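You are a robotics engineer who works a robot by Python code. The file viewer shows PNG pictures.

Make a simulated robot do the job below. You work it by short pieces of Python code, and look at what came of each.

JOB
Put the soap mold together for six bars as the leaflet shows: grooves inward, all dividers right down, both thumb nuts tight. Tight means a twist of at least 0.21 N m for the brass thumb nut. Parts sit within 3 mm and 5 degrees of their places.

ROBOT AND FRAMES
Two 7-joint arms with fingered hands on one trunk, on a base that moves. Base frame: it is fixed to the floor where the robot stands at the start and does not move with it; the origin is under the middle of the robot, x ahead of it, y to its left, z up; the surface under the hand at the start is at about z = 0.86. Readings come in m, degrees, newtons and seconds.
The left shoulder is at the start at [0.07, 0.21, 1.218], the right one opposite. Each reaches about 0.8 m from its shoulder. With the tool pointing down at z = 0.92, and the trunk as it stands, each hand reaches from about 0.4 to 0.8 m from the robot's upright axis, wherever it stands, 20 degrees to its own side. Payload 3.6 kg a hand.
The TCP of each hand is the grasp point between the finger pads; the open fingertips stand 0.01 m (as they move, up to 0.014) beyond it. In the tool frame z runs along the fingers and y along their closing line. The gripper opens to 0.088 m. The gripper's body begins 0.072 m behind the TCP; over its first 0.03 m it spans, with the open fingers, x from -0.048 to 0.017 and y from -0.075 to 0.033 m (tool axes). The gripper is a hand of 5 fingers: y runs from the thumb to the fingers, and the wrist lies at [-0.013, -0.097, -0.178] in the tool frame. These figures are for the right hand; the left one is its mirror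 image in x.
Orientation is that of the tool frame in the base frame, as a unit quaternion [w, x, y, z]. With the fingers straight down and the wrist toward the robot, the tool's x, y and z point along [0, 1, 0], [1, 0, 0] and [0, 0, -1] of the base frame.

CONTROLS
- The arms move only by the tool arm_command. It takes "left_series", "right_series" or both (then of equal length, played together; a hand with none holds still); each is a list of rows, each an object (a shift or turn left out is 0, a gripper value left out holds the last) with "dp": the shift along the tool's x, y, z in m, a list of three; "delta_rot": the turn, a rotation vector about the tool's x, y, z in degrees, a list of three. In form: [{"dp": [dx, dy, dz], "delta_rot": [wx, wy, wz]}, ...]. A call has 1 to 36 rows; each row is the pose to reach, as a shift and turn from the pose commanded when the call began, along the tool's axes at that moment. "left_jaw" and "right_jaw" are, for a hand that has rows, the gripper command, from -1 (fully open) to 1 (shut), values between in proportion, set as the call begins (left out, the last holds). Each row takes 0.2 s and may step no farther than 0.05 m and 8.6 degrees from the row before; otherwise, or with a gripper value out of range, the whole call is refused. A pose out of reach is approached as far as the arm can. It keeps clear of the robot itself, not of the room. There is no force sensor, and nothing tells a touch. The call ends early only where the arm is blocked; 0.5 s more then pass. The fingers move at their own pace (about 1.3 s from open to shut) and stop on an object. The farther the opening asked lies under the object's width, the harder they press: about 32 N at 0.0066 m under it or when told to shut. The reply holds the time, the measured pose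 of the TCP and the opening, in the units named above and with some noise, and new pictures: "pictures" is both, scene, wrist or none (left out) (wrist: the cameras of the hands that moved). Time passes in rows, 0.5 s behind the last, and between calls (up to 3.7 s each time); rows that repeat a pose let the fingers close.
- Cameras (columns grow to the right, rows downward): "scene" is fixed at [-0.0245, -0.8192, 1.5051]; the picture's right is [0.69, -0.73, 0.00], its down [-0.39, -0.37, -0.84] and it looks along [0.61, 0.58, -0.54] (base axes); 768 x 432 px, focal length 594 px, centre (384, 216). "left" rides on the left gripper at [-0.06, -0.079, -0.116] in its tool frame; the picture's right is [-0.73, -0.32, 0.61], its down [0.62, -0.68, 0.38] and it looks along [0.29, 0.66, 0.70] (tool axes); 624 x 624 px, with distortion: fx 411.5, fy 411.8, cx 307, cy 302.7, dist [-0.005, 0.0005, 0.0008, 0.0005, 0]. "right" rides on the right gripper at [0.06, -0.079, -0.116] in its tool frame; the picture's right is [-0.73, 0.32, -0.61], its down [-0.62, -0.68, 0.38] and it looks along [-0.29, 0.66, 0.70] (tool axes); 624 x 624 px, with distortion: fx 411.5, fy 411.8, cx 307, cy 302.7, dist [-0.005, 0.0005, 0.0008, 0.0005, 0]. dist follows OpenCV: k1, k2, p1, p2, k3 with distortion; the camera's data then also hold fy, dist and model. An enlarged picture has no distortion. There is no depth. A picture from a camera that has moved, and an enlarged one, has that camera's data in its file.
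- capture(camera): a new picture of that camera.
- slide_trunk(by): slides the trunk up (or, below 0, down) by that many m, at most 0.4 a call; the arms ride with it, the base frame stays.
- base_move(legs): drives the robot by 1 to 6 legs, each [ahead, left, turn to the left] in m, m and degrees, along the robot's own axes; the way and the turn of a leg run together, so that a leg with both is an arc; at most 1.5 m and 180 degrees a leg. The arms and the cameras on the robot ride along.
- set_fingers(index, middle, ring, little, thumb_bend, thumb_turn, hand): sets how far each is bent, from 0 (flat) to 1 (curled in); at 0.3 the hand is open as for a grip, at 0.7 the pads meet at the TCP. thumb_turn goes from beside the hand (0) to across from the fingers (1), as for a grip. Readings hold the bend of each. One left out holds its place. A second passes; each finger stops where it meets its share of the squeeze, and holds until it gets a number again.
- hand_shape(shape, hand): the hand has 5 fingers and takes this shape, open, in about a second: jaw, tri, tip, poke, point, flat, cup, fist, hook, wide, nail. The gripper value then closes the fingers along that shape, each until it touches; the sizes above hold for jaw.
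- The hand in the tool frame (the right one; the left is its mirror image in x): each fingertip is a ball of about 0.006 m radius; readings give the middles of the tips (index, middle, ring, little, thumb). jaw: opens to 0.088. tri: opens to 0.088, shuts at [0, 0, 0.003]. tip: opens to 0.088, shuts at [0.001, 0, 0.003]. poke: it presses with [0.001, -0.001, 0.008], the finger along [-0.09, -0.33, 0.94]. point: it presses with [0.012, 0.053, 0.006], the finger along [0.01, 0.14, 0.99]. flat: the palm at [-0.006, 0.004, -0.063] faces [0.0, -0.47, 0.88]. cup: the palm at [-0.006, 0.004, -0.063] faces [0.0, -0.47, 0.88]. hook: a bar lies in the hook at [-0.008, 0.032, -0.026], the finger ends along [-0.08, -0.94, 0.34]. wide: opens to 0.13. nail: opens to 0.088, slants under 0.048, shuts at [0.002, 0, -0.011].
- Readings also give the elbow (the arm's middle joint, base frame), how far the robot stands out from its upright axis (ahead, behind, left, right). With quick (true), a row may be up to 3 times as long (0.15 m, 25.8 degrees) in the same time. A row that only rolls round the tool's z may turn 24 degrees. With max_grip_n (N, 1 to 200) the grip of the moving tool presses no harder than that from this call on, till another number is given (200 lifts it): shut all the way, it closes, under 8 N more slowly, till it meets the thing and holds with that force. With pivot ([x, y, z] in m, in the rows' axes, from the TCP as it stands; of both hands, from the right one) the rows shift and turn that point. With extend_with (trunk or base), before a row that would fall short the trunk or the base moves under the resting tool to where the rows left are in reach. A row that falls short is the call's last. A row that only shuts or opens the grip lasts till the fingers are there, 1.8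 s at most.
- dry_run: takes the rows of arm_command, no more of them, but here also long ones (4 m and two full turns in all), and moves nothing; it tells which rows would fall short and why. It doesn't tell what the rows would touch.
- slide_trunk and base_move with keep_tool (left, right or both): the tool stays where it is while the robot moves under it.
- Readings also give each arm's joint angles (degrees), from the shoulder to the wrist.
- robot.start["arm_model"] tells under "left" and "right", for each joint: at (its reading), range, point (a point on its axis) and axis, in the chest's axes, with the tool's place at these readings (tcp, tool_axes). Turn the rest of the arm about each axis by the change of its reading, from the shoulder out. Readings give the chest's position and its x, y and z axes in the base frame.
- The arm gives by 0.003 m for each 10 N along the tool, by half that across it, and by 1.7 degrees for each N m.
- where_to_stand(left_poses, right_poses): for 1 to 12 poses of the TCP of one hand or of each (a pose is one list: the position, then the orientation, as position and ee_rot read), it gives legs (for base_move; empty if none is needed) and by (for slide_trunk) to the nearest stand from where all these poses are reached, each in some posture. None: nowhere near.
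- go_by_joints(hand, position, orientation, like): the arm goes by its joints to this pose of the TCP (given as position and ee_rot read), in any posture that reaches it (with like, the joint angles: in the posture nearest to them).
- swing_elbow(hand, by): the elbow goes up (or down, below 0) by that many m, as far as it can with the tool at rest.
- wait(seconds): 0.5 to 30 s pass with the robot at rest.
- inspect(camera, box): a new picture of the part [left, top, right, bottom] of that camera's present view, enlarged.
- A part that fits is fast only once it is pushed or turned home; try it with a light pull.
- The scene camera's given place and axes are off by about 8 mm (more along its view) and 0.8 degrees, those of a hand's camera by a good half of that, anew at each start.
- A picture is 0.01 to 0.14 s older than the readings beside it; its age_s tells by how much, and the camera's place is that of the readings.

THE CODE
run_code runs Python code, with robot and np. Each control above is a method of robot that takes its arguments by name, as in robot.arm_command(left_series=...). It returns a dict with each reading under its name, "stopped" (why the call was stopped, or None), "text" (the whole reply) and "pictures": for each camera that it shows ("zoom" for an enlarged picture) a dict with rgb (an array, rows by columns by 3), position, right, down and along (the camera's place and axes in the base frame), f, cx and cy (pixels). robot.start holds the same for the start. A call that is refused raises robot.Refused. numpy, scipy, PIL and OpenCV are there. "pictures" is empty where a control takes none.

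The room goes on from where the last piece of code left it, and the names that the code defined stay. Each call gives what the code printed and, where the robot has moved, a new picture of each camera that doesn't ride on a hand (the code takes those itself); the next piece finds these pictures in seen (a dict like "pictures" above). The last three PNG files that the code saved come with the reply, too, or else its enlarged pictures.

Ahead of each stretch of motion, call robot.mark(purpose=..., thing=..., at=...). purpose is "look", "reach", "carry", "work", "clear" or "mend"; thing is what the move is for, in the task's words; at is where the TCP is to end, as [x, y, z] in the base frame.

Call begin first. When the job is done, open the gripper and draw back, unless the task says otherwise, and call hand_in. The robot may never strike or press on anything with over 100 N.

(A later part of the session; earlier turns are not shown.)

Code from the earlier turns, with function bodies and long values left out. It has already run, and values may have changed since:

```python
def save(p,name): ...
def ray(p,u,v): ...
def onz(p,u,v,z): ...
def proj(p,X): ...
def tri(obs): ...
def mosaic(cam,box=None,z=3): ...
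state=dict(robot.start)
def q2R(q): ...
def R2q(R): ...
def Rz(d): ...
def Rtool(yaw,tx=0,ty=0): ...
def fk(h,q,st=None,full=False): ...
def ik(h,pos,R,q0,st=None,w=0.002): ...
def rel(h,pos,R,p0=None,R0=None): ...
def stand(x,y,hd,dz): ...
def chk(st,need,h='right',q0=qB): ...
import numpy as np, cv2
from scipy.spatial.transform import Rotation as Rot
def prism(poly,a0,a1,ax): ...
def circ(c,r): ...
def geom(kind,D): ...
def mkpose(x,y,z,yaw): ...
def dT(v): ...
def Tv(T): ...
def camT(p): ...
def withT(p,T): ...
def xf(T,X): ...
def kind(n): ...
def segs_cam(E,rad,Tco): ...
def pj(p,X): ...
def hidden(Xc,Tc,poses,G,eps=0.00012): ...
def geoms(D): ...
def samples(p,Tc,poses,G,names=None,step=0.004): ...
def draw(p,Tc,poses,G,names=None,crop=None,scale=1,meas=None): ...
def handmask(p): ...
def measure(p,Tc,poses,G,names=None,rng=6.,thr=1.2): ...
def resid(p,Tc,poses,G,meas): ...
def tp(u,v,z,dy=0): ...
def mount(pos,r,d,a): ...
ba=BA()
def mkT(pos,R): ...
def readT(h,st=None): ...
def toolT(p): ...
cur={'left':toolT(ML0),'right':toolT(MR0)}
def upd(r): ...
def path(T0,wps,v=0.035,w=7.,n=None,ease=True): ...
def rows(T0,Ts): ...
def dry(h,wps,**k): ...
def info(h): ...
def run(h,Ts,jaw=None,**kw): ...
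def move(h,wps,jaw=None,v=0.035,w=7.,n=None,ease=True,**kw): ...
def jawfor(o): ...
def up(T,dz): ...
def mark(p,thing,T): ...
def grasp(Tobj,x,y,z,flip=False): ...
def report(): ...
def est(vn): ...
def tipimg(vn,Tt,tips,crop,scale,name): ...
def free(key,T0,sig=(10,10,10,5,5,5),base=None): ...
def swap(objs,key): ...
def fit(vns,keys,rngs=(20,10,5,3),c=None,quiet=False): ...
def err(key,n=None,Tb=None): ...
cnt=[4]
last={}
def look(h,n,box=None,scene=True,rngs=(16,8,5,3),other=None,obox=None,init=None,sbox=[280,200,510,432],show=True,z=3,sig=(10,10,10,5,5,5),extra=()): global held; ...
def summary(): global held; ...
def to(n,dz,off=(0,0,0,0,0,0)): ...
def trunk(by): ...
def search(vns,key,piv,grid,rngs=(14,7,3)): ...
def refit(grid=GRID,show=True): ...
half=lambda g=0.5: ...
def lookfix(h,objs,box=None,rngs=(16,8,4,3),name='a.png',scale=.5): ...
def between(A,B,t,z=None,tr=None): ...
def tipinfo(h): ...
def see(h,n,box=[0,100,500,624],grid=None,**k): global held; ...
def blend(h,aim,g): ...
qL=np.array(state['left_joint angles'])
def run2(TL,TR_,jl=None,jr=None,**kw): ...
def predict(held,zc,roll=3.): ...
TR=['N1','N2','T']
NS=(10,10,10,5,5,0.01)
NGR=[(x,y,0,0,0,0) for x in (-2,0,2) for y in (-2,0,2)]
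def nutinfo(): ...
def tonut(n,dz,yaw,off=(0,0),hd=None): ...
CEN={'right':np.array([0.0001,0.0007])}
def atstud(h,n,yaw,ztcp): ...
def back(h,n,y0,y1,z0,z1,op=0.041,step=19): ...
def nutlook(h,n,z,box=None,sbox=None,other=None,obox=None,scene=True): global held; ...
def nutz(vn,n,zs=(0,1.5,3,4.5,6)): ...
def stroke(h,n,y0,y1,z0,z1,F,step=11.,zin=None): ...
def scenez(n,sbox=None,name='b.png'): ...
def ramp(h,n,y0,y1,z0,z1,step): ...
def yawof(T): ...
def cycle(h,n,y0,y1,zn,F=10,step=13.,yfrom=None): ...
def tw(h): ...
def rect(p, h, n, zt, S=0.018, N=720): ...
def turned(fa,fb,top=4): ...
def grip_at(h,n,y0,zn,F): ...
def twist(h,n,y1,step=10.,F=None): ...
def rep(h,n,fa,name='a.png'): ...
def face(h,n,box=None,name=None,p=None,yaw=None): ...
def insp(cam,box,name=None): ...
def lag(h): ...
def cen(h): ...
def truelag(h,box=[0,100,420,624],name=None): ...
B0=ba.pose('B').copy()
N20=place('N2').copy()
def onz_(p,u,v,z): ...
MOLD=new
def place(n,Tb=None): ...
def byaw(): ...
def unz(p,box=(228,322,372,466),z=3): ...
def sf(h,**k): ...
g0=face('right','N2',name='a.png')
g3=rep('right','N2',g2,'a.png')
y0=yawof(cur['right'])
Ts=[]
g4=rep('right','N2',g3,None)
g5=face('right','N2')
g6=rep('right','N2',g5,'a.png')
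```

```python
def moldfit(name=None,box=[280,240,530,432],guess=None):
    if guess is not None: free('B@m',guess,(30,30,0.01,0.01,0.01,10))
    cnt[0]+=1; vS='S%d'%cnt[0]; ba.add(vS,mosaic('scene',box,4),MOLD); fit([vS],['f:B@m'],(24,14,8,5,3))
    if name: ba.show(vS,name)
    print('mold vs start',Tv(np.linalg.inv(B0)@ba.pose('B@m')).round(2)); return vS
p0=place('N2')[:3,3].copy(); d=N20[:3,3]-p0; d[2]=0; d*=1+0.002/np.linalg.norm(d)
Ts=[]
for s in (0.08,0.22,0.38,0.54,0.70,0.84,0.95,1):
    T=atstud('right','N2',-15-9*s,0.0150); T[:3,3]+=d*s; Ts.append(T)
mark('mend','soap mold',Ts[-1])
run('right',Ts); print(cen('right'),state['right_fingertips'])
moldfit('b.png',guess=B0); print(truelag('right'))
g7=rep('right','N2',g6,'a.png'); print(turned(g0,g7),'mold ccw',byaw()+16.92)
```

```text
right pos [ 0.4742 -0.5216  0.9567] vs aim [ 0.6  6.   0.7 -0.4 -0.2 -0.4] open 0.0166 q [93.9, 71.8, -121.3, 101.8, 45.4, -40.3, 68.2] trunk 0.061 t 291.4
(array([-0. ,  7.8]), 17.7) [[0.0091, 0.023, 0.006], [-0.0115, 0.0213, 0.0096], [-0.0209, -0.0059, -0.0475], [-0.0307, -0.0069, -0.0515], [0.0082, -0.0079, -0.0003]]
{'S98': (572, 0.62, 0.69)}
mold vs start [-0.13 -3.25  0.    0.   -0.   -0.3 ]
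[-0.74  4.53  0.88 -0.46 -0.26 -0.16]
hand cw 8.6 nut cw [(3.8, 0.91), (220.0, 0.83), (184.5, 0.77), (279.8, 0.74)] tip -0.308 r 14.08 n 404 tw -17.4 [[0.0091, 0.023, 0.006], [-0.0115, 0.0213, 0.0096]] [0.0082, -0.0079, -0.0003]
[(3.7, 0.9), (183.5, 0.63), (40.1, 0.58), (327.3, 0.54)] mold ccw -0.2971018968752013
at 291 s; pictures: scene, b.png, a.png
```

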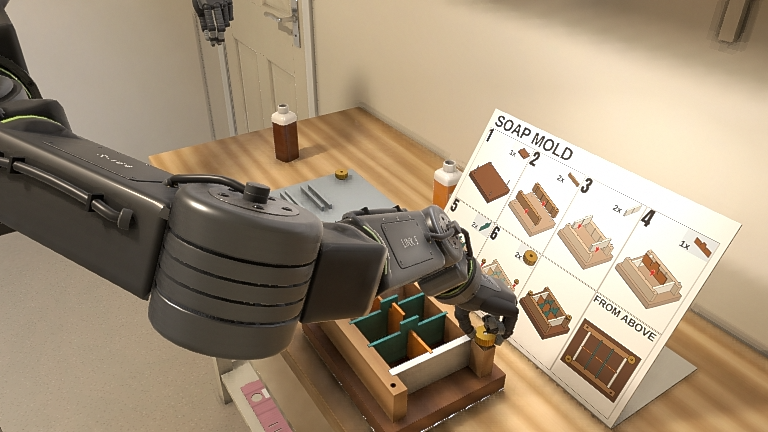

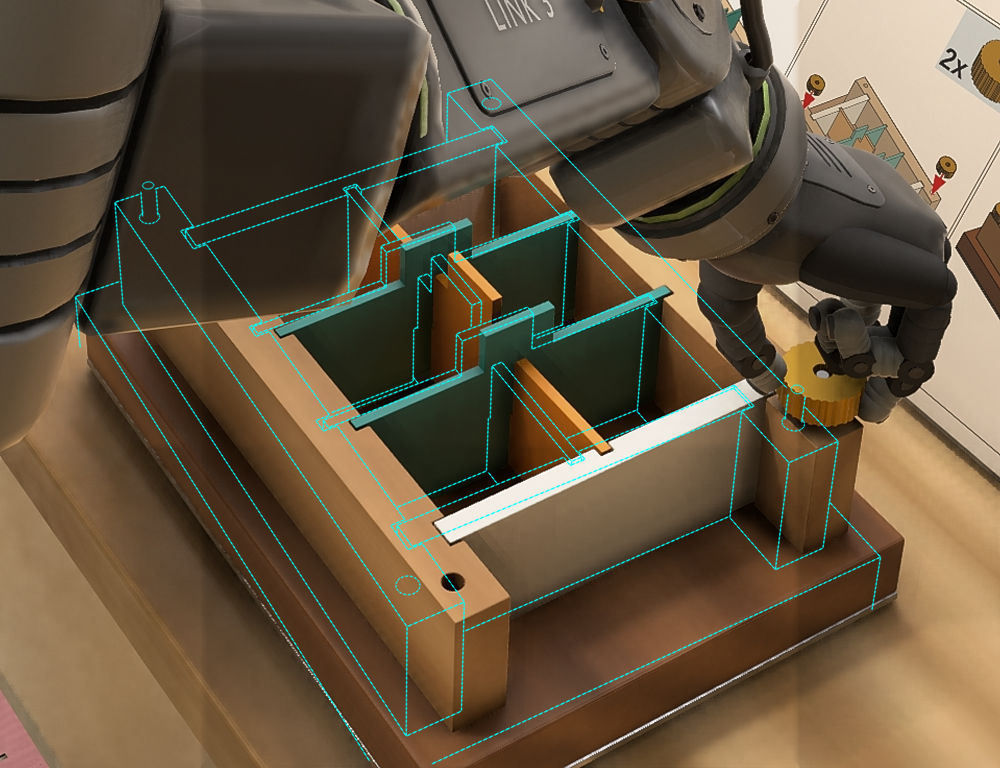

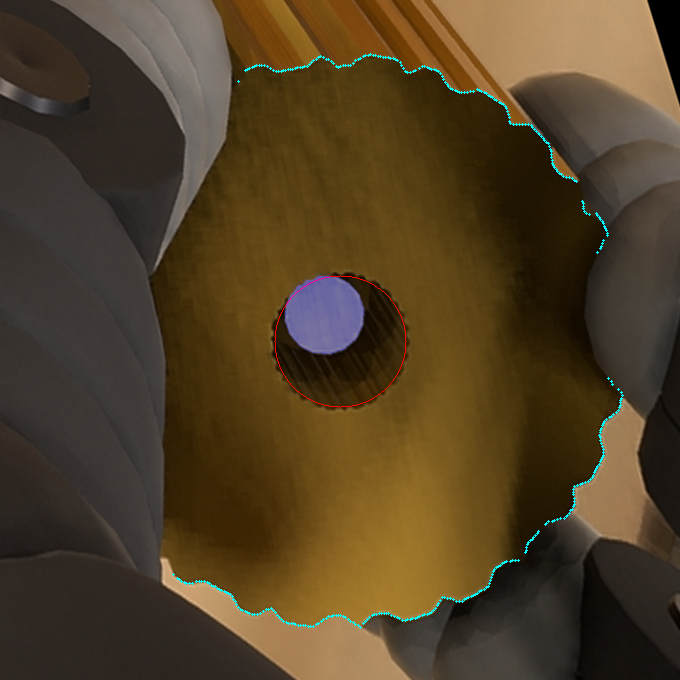

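```python
moldfit('b.png',guess=B0@dT([7,-2,0,0,0,3])); print(truelag('right'),place('N2')[:3,3],N20[:3,3],'mold ccw',byaw()+16.92)
g7=rep('right','N2',g6,'a.png'); print(turned(g0,g7))
print(xf(np.linalg.inv(readT('right')),place('N2')[:3,3])*1e3)
```

```text
{'S100': (871, 0.62, 0.68)}
mold vs start [ 7.22 -4.73 -0.   -0.    0.01  2.69]
[ 0.7   5.81 -1.12 -0.61  0.   -0.64] [ 0.4821 -0.5245  0.9424] [ 0.4712 -0.5199  0.9424] mold ccw 2.689463291295871
hand cw 8.6 nut cw [(3.8, 0.89), (220.1, 0.81), (184.4, 0.78), (279.7, 0.74)] tip -0.269 r 14.09 n 403 tw -17.4 [[0.0091, 0.023, 0.006], [-0.0115, 0.0213, 0.0096]] [0.0082, -0.0079, -0.0003]
[(3.8, 0.89), (183.5, 0.62), (40.1, 0.58), (327.4, 0.55)]
[ 0.5145  8.2779 14.3979]
at 291 s; pictures: b.png, a.png
```

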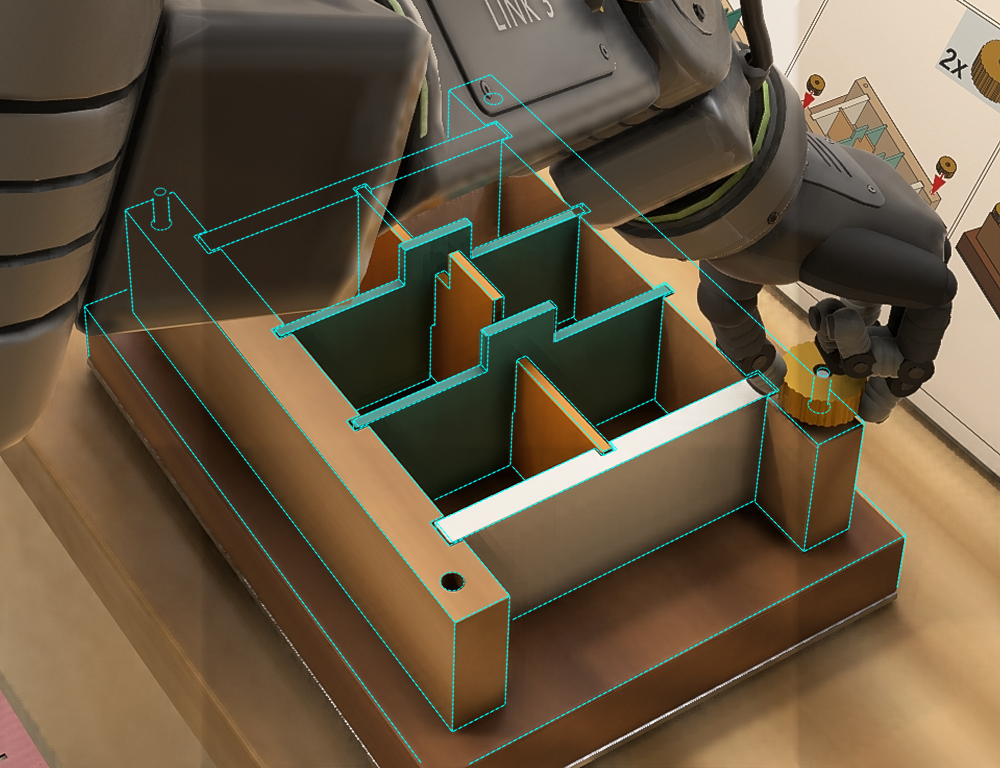

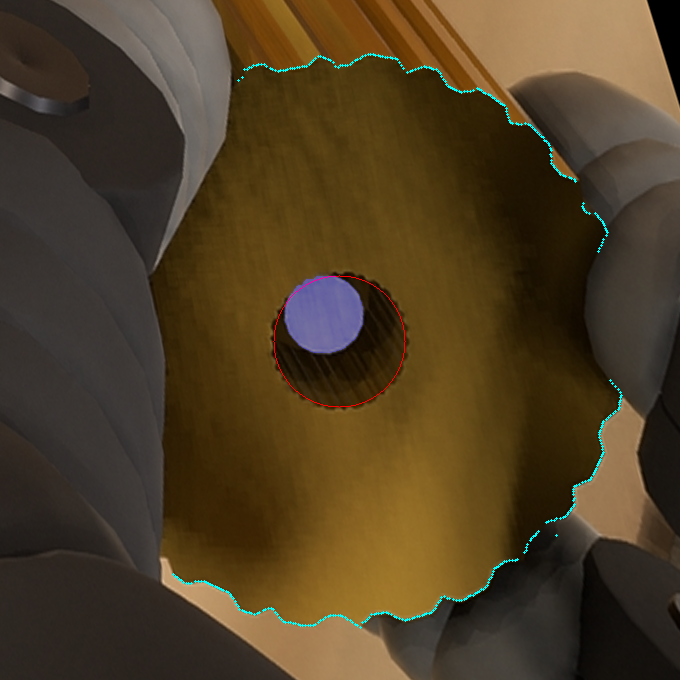

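```python
CEN['right']=[0.0,0.0025]
T1=atstud('right','N2',-36,0.0152); mark('work','far-right thumb nut',T1)
T0=cur['right'].copy(); Ts=[]
for s,q in ((0.3,0.05),(0.65,0.25),(0.9,0.6),(1,1)):
    T=atstud('right','N2',-24-12*q,0.0152); T[:3,3]+=(1-s)*(T0[:3,3]-atstud('right','N2',-24,0.0152)[:3,3]); Ts.append(T)
run('right',Ts); print(cen('right'),truelag('right'))
g8=rep('right','N2',g7,'a.png'); print(turned(g0,g8)); insp('right',[180,260,400,480],'b.png');
```

```text
right pos [ 0.4814 -0.5214  0.9564] vs aim [ 2.2  0.1  1.2 -0.4 -0.3 -0.2] open 0.0141 q [91.6, 68.3, -118.7, 100.8, 42.8, -49.3, 81.7] trunk 0.061 t 292.7
(array([-0.9,  2.6]), 16.6) [ 1.29  0.74  0.36 -0.39  0.02 -0.52]
hand cw 12.1 nut cw [(0.3, 0.84), (180.0, 0.78), (204.3, 0.73), (323.8, 0.7)] tip -0.431 r 14.01 n 354 tw -20.4 [[0.0068, 0.0173, 0.0063], [-0.0098, 0.0166, 0.008]] [0.0088, -0.0108, 0.0018]
[(4.0, 0.74), (327.8, 0.62), (40.5, 0.59), (147.5, 0.53)]
at 293 s; pictures: scene, a.png, b.png
```

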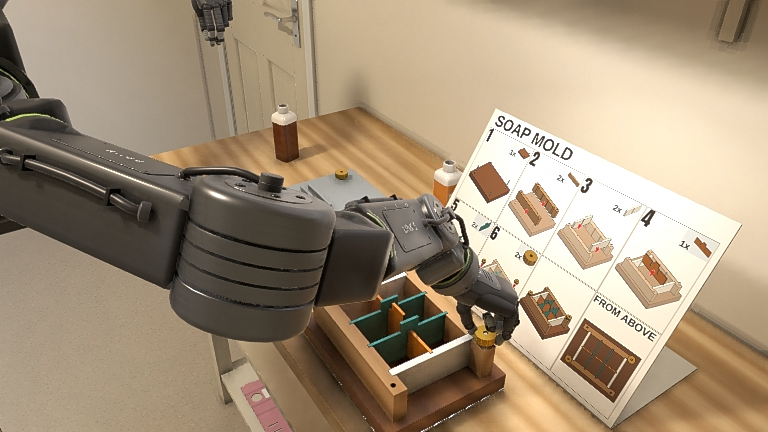

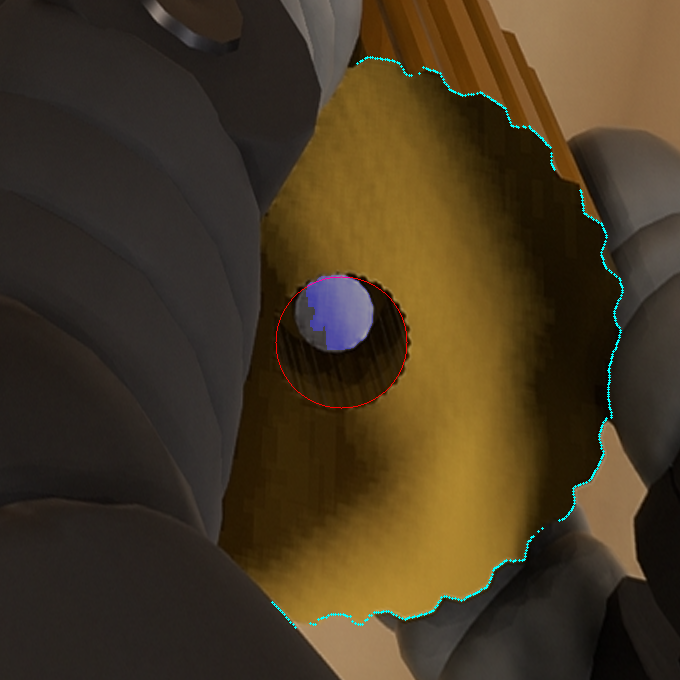

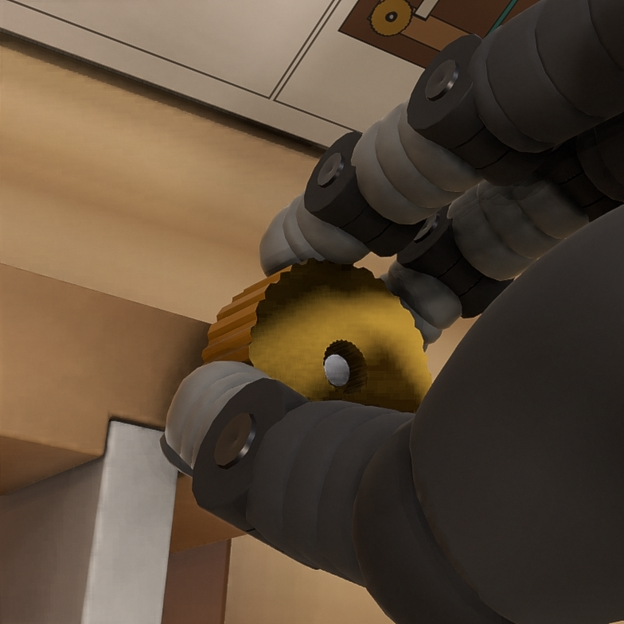

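```python
Ts=[]
for s in (0.3,0.7,1):
    CEN['right']=[0.0026*s,0.0025]; Ts.append(atstud('right','N2',-36-15*s,0.0152))
run('right',Ts); print(cen('right'),truelag('right'))
g9=rep('right','N2',g8,'a.png'); print(turned(g0,g9)); insp('right',[180,260,400,480],'b.png');
```

```text
right pos [ 0.4803 -0.5213  0.9581] vs aim [ 3.3 -1.1 -0.5 -0.3 -0.2 -0.5] open 0.0147 q [92.5, 64.6, -119.4, 100.9, 43.2, -60.3, 96.4] trunk 0.059 t 293.9
(array([-2.8,  3. ]), 16.9) [ 4.18  0.11 -0.16 -0.08 -0.12 -0.67]
hand cw 14.8 nut cw [(0.3, 0.86), (240.3, 0.82), (324.3, 0.61), (276.5, 0.59)] tip -0.441 r 14.31 n 381 tw -12.9 [[0.0075, 0.0165, 0.006], [-0.0094, 0.0186, 0.0089]] [0.0057, -0.0116, 0.0021]
[(4.3, 0.77), (183.8, 0.62), (40.5, 0.51), (76.6, 0.48)]
at 294 s; pictures: scene, a.png, b.png
```

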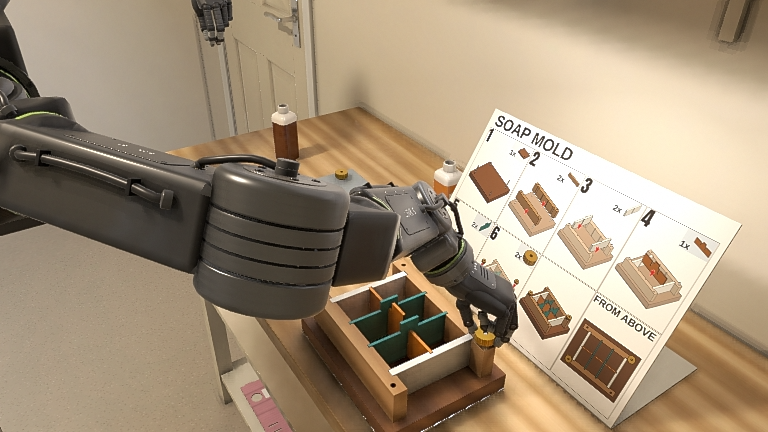

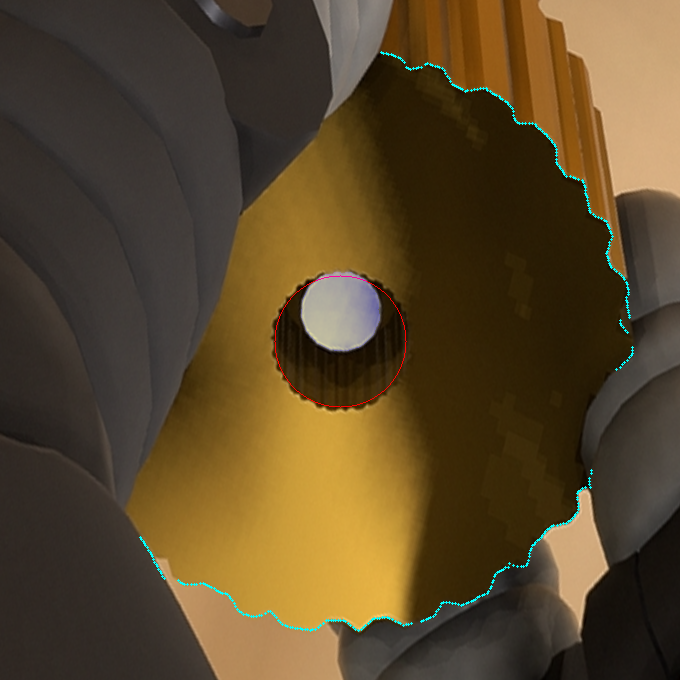

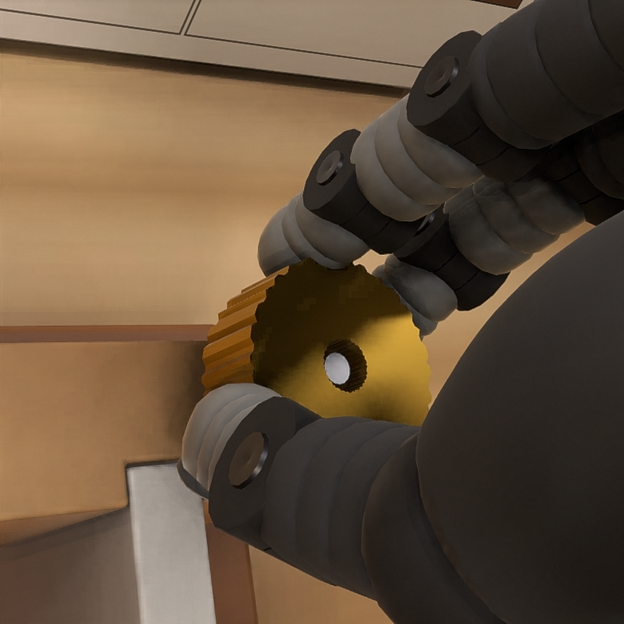

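```python
print(NS,NGR,qL,ba.pose('N1')[:3,3],place('N1')[:3,3],TR)
pN=ba.pose('N1')[:3,3]; pS=place('N1')[:3,3]
print(chk(state,[('g%d'%y,pN+[0,0,.0138],y,0,0) for y in (10,0,-15,-30,-45,-60,-80,-100)],'left',qL))
print(chk(state,[('s%d'%y,pS+[0,0,.0138],y,0,0) for y in (0,-10,-20,-30,-45,-60,-90,-120,-140,-150,-160,-170,-180)],'left',qL))
```

```text
(10, 10, 10, 5, 5, 0.01) [(-2, -2, 0, 0, 0, 0), (-2, 0, 0, 0, 0, 0), (-2, 2, 0, 0, 0, 0), (0, -2, 0, 0, 0, 0), (0, 0, 0, 0, 0, 0), (0, 2, 0, 0, 0, 0), (2, -2, 0, 0, 0, 0), (2, 0, 0, 0, 0, 0), (2, 2, 0, 0, 0, 0)] [ 69.9  -6.7 -94.   58.   98.2 -44.5 -39.8] [0.7385 0.0372 0.8703] [ 0.3907 -0.2991  0.9424] ['N1', 'N2', 'T']
g10:24/j6 g0:29/j6 g-15:35/j6 g-30:39/j6 g-45:38/j6 g-60:30/j6 g-80:X10 g-100:X26
s0:X4 s-10:0/j2 s-20:3/j2 s-30:8/j2 s-45:14/j2 s-60:20/j2 s-90:24/j2 s-120:20/j2 s-140:13/j2 s-150:9/j2 s-160:4/j2 s-170:X2 s-180:X9
at 294 s; pictures: none, as the robot has not moved
```

```python
PR=mkT([0.346,-0.585,1.053],Rtool(56))
mark('clear','far-right thumb nut',PR)
run('right',[cur['right']]*2,jaw=jawfor(0.048)); print(state['right_shape'],state['right_fingertips'],truelag('right'))
g10=rep('right','N2',g9,'a.png'); print(turned(g0,g10))
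CEN['left']=[-0.0001,0.0007]
GL=mkT(pN+[0,0,0.0138]-Rtool(-35)@np.r_[CEN['left'],0],Rtool(-35)); HL=up(GL,0.035)
TL=path(cur['left'],[between(cur['left'],HL,0.6,z=1.07),up(HL,0.05)@dT([0,-6,0,0,0,0]),HL],v=0.035,w=7)
R1=up(cur['right'],0.04); TRr=path(cur['right'],[R1,between(R1,PR,0.4,z=1.04,tr=0.35),PR],v=0.03,w=7.2)
print(len(TL),len(TRr)); run2(TL,TRr,dry=True)
```

```text
right pos [ 0.4783 -0.5233  0.9565] vs aim [ 0.5 -0.8  1.1 -0.2 -0.3 -0. ] open 0.0492 q [92.5, 64.8, -119.5, 100.8, 43.2, -60.6, 96.4] trunk 0.06 t 295.5
tri [[0.0063, 0.03, 0.0029], [-0.007, 0.0305, 0.0036], [-0.0209, -0.0059, -0.0475], [-0.0307, -0.0069, -0.0515], [-0.0006, -0.0314, 0.0016]] [-2.2  -1.49  0.2  -0.07 -0.07 -0.05]
hand cw 0.4 nut cw [(-0.4, 0.78), (179.6, 0.65), (323.6, 0.55), (59.5, 0.53)] tip -0.333 r 14.0 n 641 tw 0.2 [[0.0063, 0.03, 0.0029], [-0.007, 0.0305, 0.0036]] [-0.0006, -0.0314, 0.0016]
[(4.0, 0.75), (39.7, 0.49), (183.5, 0.46), (64.1, 0.46)]
14 22
22 every row is in reach
at 296 s; pictures: scene, a.png
```

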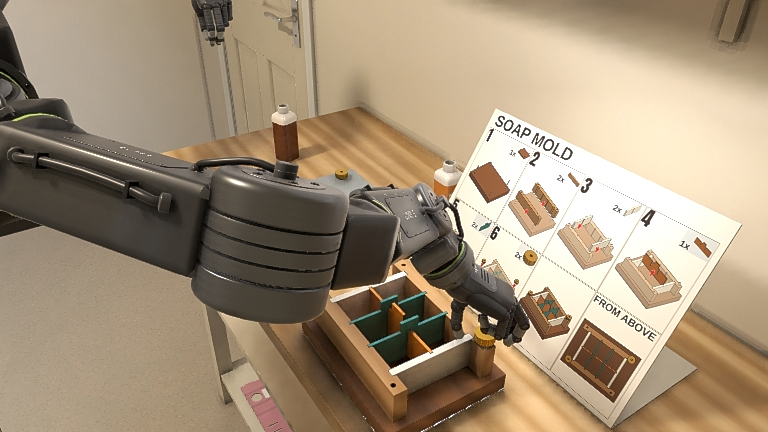

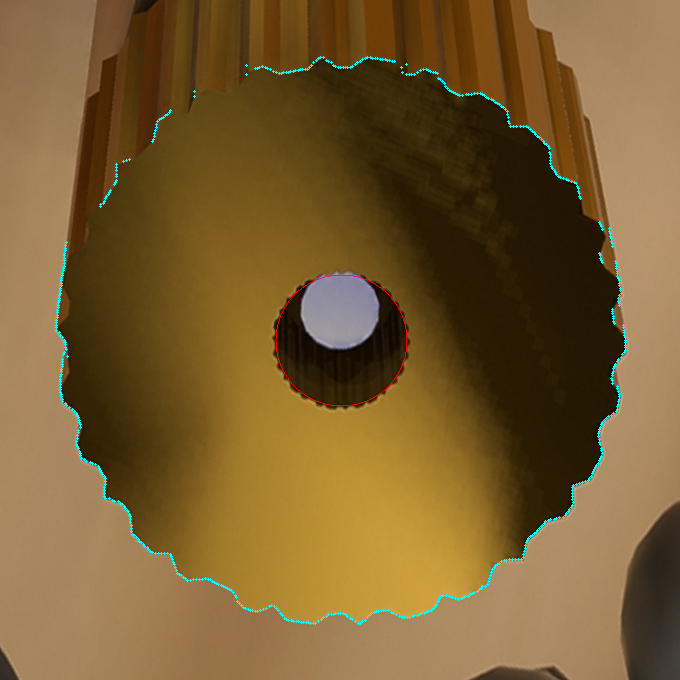

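```python
TL=path(cur['left'],[between(cur['left'],HL,0.6,z=1.07),up(HL,0.05)@dT([0,-6,0,0,0,0]),HL],n=20)
mark('reach','second brass thumb nut',HL)
run2(TL,TRr,jl=jawfor(0.044))
FIX=['N1','T']
vn=lookfix('left',['N1','T'],[124,100,624,624],name='a.png',scale=0.6)
print(state['left_fingertips'])
```

```text
left pos [0.7387 0.0383 0.9183] vs aim [0.9 0.2 0.8 0.2 0.2 0.1] open 0.0438 q [85.3, 30.6, -121.1, 59.7, 99.6, -22.4, 7.1] trunk 0.059 t 301.3
right pos [ 0.3448 -0.5854  1.0523] vs aim [ 0.8 -1.   0.7  0.2 -0.1  0.1] open 0.0489 q [102.7, 88.1, -111.4, 82.0, 128.4, -73.7, -82.7] trunk 0.059 t 301.3
{'L105': (114, 0.27, 0.9)}
L105 est vs aim [ 0.44 -0.72  1.01  0.12  0.08  0.2 ] n [ 0.28  0.29  1.61  0.08  0.   -0.  ]
[[-0.0067, 0.0267, 0.0027], [0.0066, 0.0274, 0.002], [0.0214, -0.0063, -0.0454], [0.0301, -0.007, -0.0518], [-0.0003, -0.0297, 0.0024]]
at 301 s; pictures: scene, a.png
```

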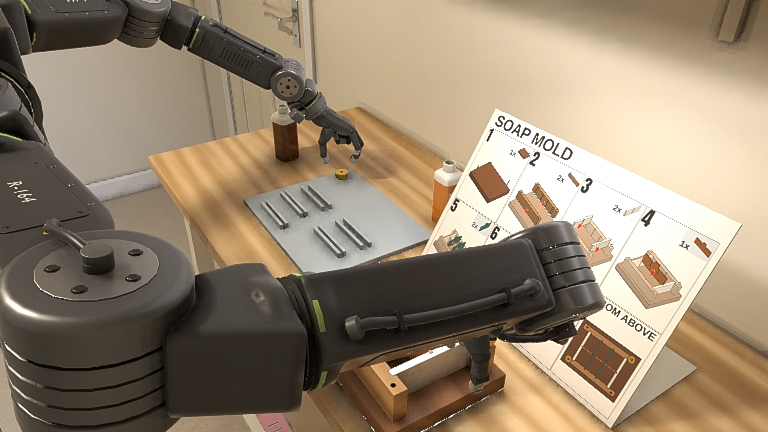

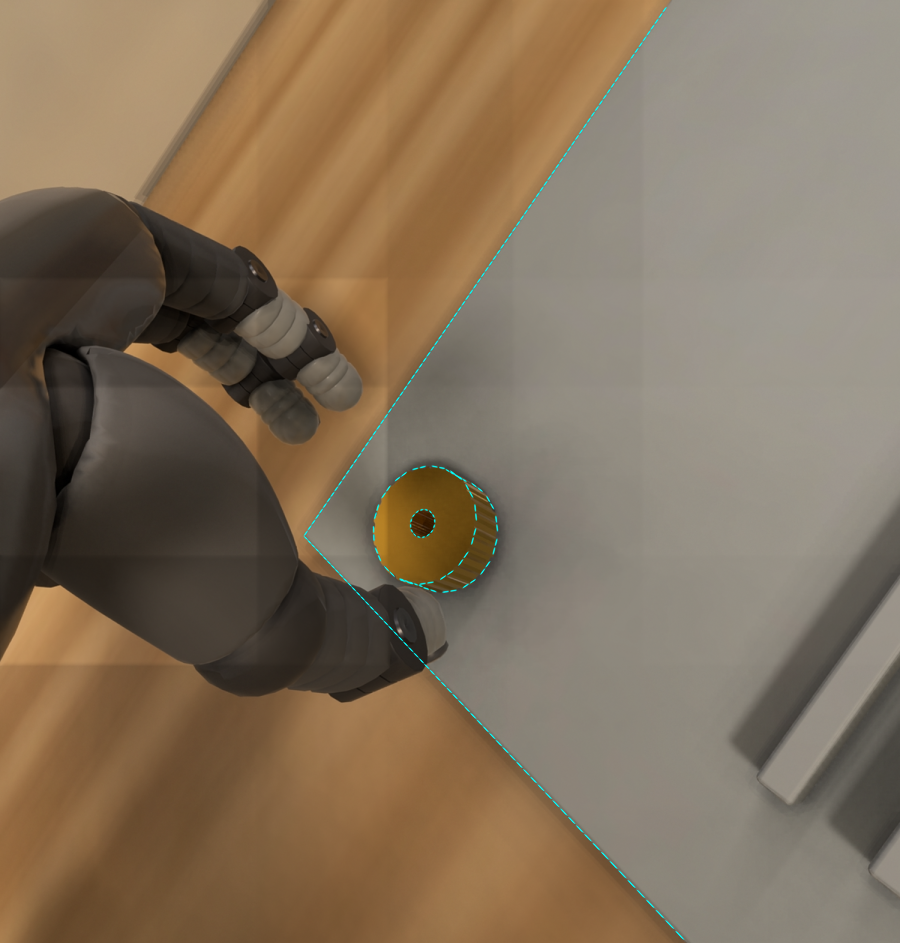

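```python
CEN['left']=[-0.0001,0.0002]
GL=mkT(pN+[0,0,0.0138]-Rtool(-35)@np.r_[CEN['left'],0],Rtool(-35))
cur['left']=HL@dT(0.7*Tv(np.linalg.inv(HL)@est(vn)))
mark('reach','second brass thumb nut',GL)
move('left',[GL],v=0.011)
vn=lookfix('left',['N1','T'],[124,100,624,624],name='a.png',scale=0.6)
```

```text
left pos [0.7405 0.037  0.8832] vs aim [ 0.9  1.9  0.9 -0.1 -0.1 -0.2] open 0.0438 q [79.3, 28.3, -118.1, 53.6, 100.9, -20.7, 2.9] trunk 0.059 t 302.7
{'L106': (90, 0.29, 0.82)}
L106 est vs aim [-0.2  -0.67 -0.21 -0.11 -0.05 -0.22] n [-0.31 -0.98 -0.05  0.05 -0.03 -0.01]
at 303 s; pictures: scene, a.png
```

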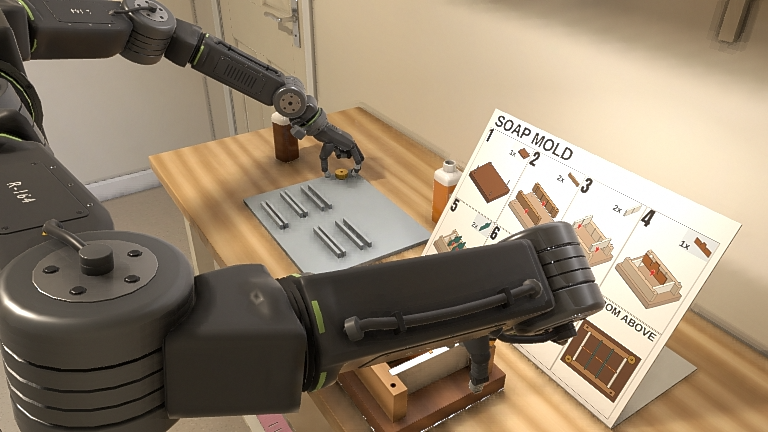

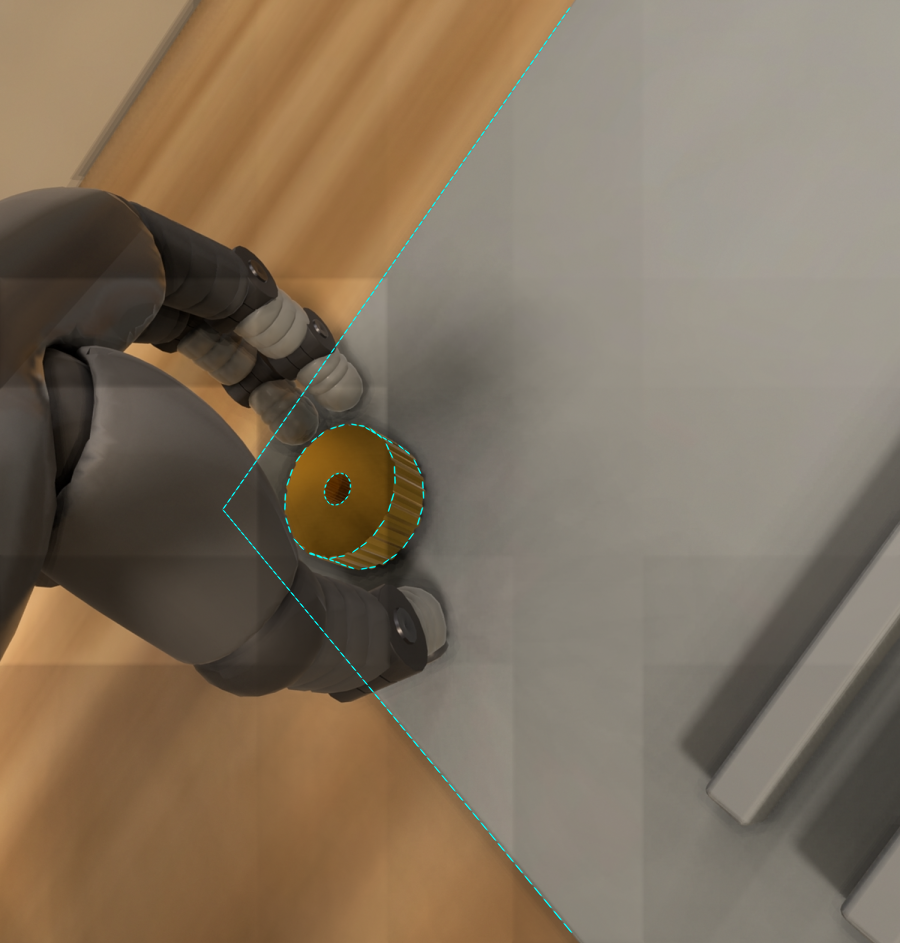

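```python
held=np.linalg.inv(cur['left'])@ba.pose('N1')
run('left',[cur['left']]*2,jaw=1,max_grip_n=8); print(state['left_fingertips'],cen('left'))
mark('carry','second brass thumb nut',up(place('N1'),0.0363))
run('left',[up(cur['left'],z) for z in (0.004,0.012,0.022,0.03)])
LB=[174,200,624,624]
see('left','N1',box=LB,z=4,sbox=[300,130,400,220],grid=NGR,sig=NS); nutinfo()
ba.show(last['vn'],'a.png',scale=0.5)
```

```text
left pos [0.7391 0.0381 0.8837] vs aim [ 1.2  0.8  0.6  0.   0.  -0.1] open 0.0217 q [79.2, 28.3, -118.0, 53.5, 100.9, -20.6, 2.8] trunk 0.059 t 304.6
[[-0.0066, 0.0145, 0.0028], [0.0073, 0.0164, 0.0033], [0.0208, -0.0056, -0.0501], [0.0297, -0.0063, -0.0546], [-0.0001, -0.0192, 0.0026]] (array([ 2.6, -1.2]), 18.2)
left pos [0.7403 0.0396 0.9124] vs aim [3.1 0.9 1.9 0.  0.  0. ] open 0.0212 q [83.7, 30.1, -120.5, 58.2, 99.4, -21.6, 6.8] trunk 0.063 t 306.0
search best 44 (-2, 0, 0, 0, 0, 0)
{'L107': (72, 0.15, 0.86), 'S107': (121, 0.28, 0.96)}
held change [-1.68 -0.23  0.55 -1.54 -1.18  0.01]  est vs aim [ 1.6  -0.28  1.75  0.01  0.03 -0.04] n [ 0.49 -0.96  0.21  0.05 -0.02 -0.  ]
ERR [253.15 412.88 -43.2   -1.51  -1.19   0.2 ] sd [0.25 0.17 0.23 0.47 0.52 0.01]
bottom ends [array([253.15, 412.88, -43.2 ]), array([253.15, 412.88, -43.2 ])]
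[0.61, 0.61, 1.0, 1.0, 0.59, 1.0] 0.0212 [[12.3, -11.1, 10.2], [19.0, 1.2, 9.8], [-17.5, 6.5, 11.7]] in hand [-1.2 -1.3 20.7]
nut axis tilt (world x,y deg) [-0.78  1.75] | in tool: centre [-0.52 -0.95  2.57] axis [ 0.97 -1.54]
at 306 s; pictures: scene, a.png
```

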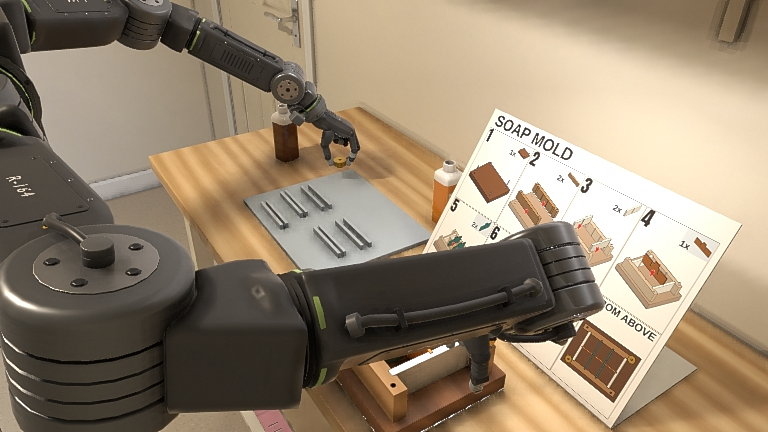

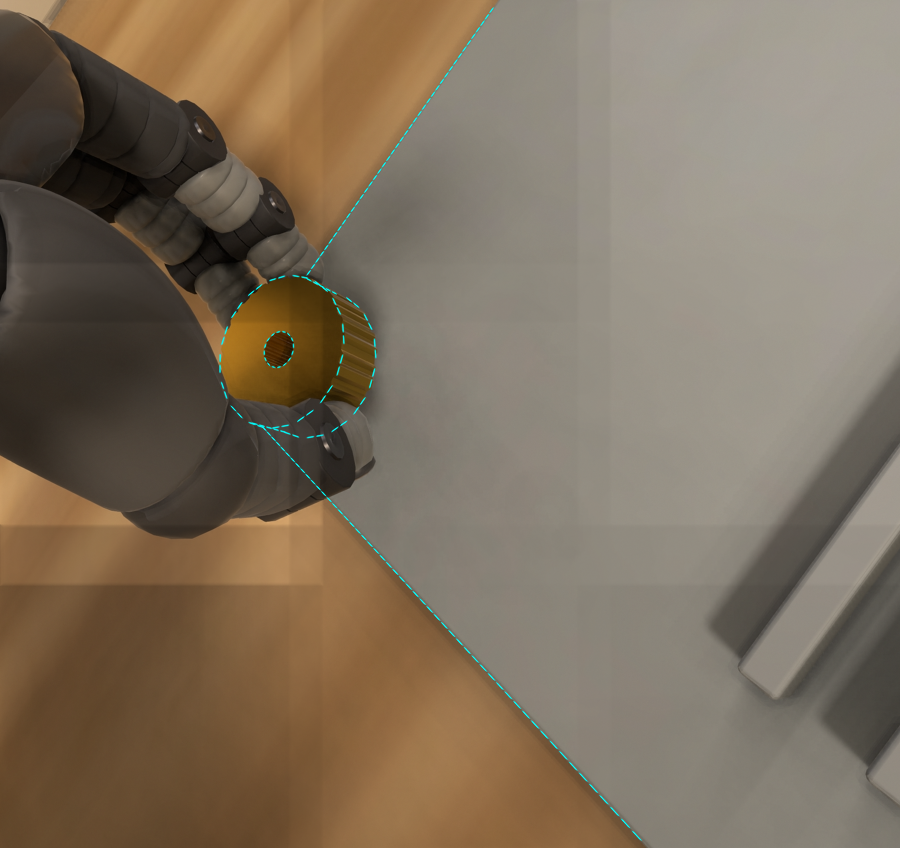

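```python
FIX=MOLD
cnt[0]+=1; vR='R%d'%cnt[0]; ba.add(vR,mosaic('right',[0,0,500,420],3),MOLD); fit([vR],['n:'+vR],(14,7,4))
cnt[0]+=1; vS='S%d'%cnt[0]; ba.add(vS,mosaic('scene',[330,330,520,432],4),MOLD)
fit([vR,vS],['n:'+vR,'f:B@m'],(6,4,3)); print(Tv(np.linalg.inv(B0)@ba.pose('B@m')).round(2),ba.v['n:'+vR].round(2),place('N1')[:3,3]); ba.show(vR,'a.png',scale=0.6)
A1=tonut('N1',0.0225,-32); c0=cur['left']
wp=[between(c0,A1,0.25,z=0.985),between(c0,A1,0.6,z=1.012),between(c0,A1,0.93,z=1.0),A1]
dry('left',wp,v=0.035)
```

```text
{'R108': (993, 0.47, 0.72)}
{'R108': (967, 0.41, 0.79), 'S109': (341, 0.36, 0.78)}
[ 7.28 -4.65 -0.    0.    0.    2.69] [-0.43 -0.81 -1.16 -0.11  0.07 -0.13] [ 0.3907 -0.2991  0.9424]
every row is in reach
at 306 s; pictures: scene, a.png
```

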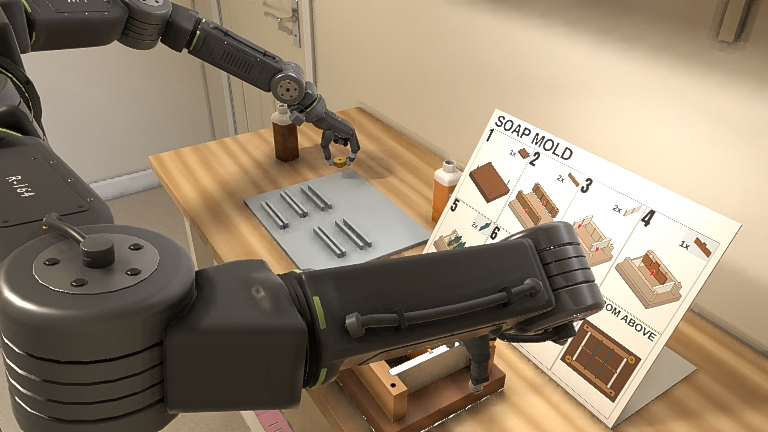

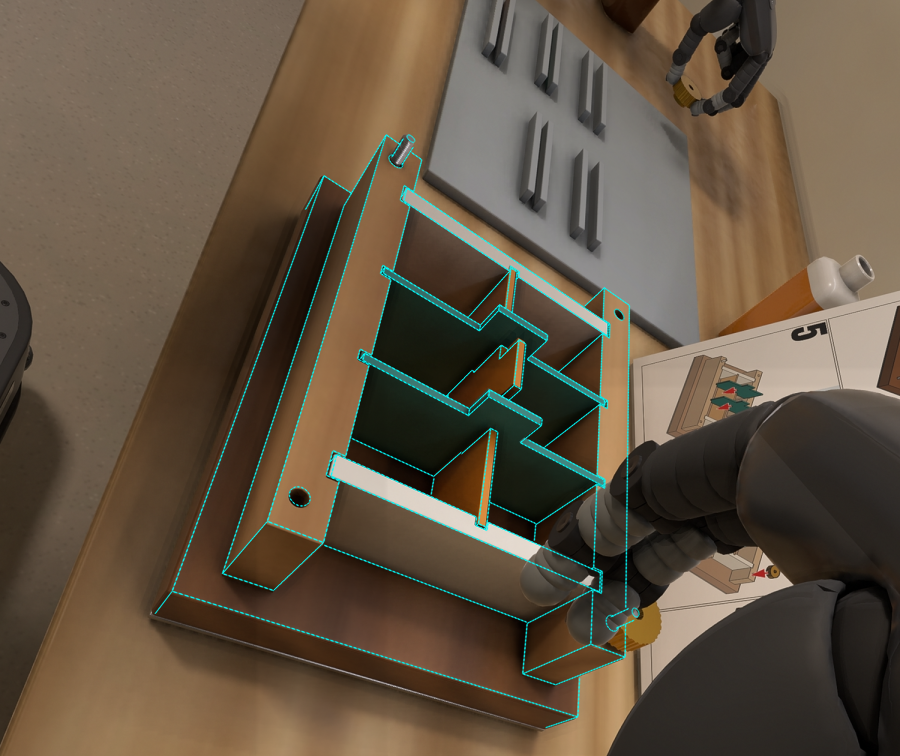

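```python
mark('carry','second brass thumb nut',A1)
move('left',wp,v=0.035)
OB=[130,10,370,250]
see('left','N1',box=LB,z=4,grid=NGR,sig=NS,other='right',obox=OB,scene=False); nutinfo()
ba.show(last['vn'],'a.png',scale=0.5); ba.show(last['vns'][-1],'b.png',scale=0.9)
```

```text
left pos [ 0.3909 -0.301   0.9798] vs aim [-2.   0.1 -1.5 -0.  -0.1  0.3] open 0.0216 q [79.9, -9.7, -103.2, 92.7, 43.0, -78.6, 91.5] trunk 0.064 t 310.0
search best 49 (0, 0, 0, 0, 0, 0)
{'L110': (413, 0.55, 0.66), 'R110': (580, 0.39, 0.88)}
held change [ 0.39  0.31 -1.02  2.29  0.25 -0.01]  est vs aim [-1.15 -1.58 -3.99 -0.43  0.01  0.03] n [ 1.37 -1.72 -1.51 -0.39  0.25 -0.16]
ERR [-1.3  -0.41 25.48  2.14 -0.11  2.89] sd [0.11 0.1  0.08 0.31 0.36 0.01]
bottom ends [array([-1.3 , -0.41, 25.48]), array([-1.3 , -0.41, 25.48])]
[0.62, 0.63, 1.0, 1.0, 0.59, 1.0] 0.0216 [[11.8, -11.0, 11.7], [17.1, 2.3, 11.5], [-17.6, 6.1, 12.9]] in hand [ 1.  -0.7 20.7]
nut axis tilt (world x,y deg) [-0.58 -2.07] | in tool: centre [-0.49 -0.47  3.59] axis [-1.08 -0.5 ]
at 310 s; pictures: scene, a.png, b.png
```

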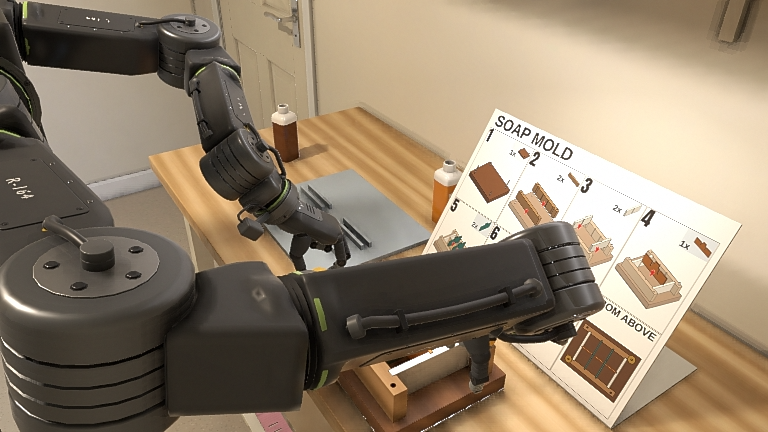

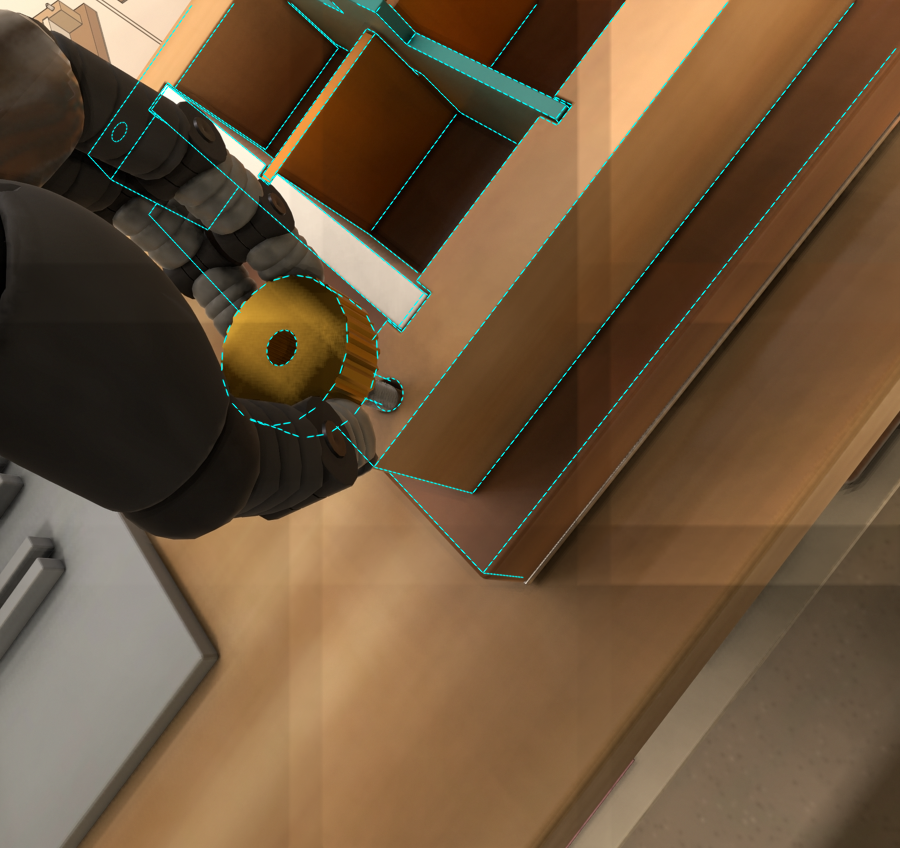

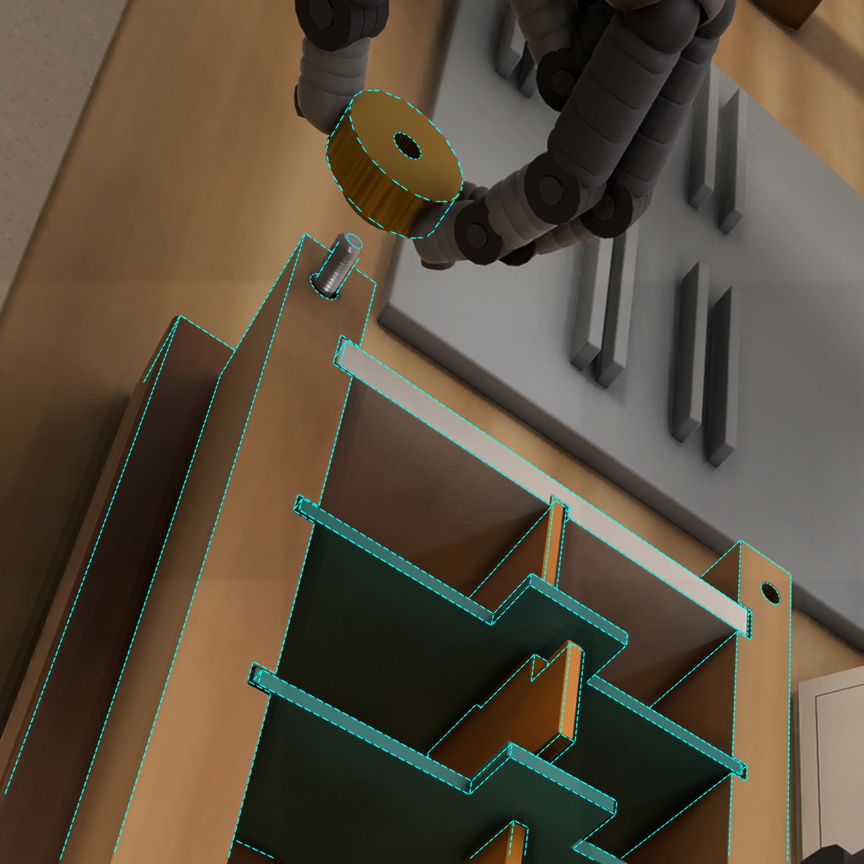

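```python
def soften(hd,g):
    c=xf(hd,np.array([0,0,.0109])); a=hd[:3,2]; v=np.cross(a,[0,0,-1.]); R=Rot.from_rotvec(v*(1-g)).as_matrix()@hd[:3,:3]
    return mkT(c-R@np.array([0,0,.0109]),R)
held=soften(held,0.6)
cur['left']=A1@dT(0.8*Tv(np.linalg.inv(A1)@est(last['vn'])))
A2=tonut('N1',0.0160,-32); move('left',[A2],v=0.004)
see('left','N1',box=LB,z=4,grid=NGR,sig=NS,other='right',obox=OB,scene=False); nutinfo()
ba.show(last['vn'],'a.png',scale=0.5); ba.show(last['vns'][-1],'b.png',scale=0.9)
print(robot.dry_run(left_series=rows(cur['left'],ramp('left','N1',-32,-160,0.019,0.019,8)))['text'].split('\n')[0])
```

```text
left pos [ 0.3936 -0.2993  0.9713] vs aim [0.8 2.1 1.5 0.6 0.2 0.2] open 0.0206 q [74.9, -7.8, -100.3, 93.3, 37.9, -79.9, 89.2] trunk 0.06 t 311.1
search best 52 (-2, 0, 0, 0, 0, 0)
{'L111': (401, 0.48, 0.73), 'R111': (574, 0.39, 0.87)}
held change [-0.04  0.07 -0.06  0.65  0.79 -0.14]  est vs aim [ 0.25 -0.2   0.31  0.13  0.31 -0.01] n [ 1.14 -0.64 -1.05 -0.35  0.18 -0.16]
ERR [-0.16  0.45 15.63  0.97  0.84  2.82] sd [0.11 0.09 0.07 0.3  0.35 0.01]
bottom ends [array([-0.16,  0.45, 15.63]), array([-0.16,  0.45, 15.63])]
[0.61, 0.62, 1.0, 1.0, 0.59, 1.0] 0.0206 [[11.7, -10.9, 12.0], [17.0, 2.4, 11.9], [-17.7, 6.2, 12.5]] in hand [ 1.1  0.5 20.6]
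nut axis tilt (world x,y deg) [ 0.6  -1.13] | in tool: centre [-0.51 -0.34  3.65] axis [-0.98  0.67]
every row is in reach
at 311 s; pictures: scene, a.png, b.png
```

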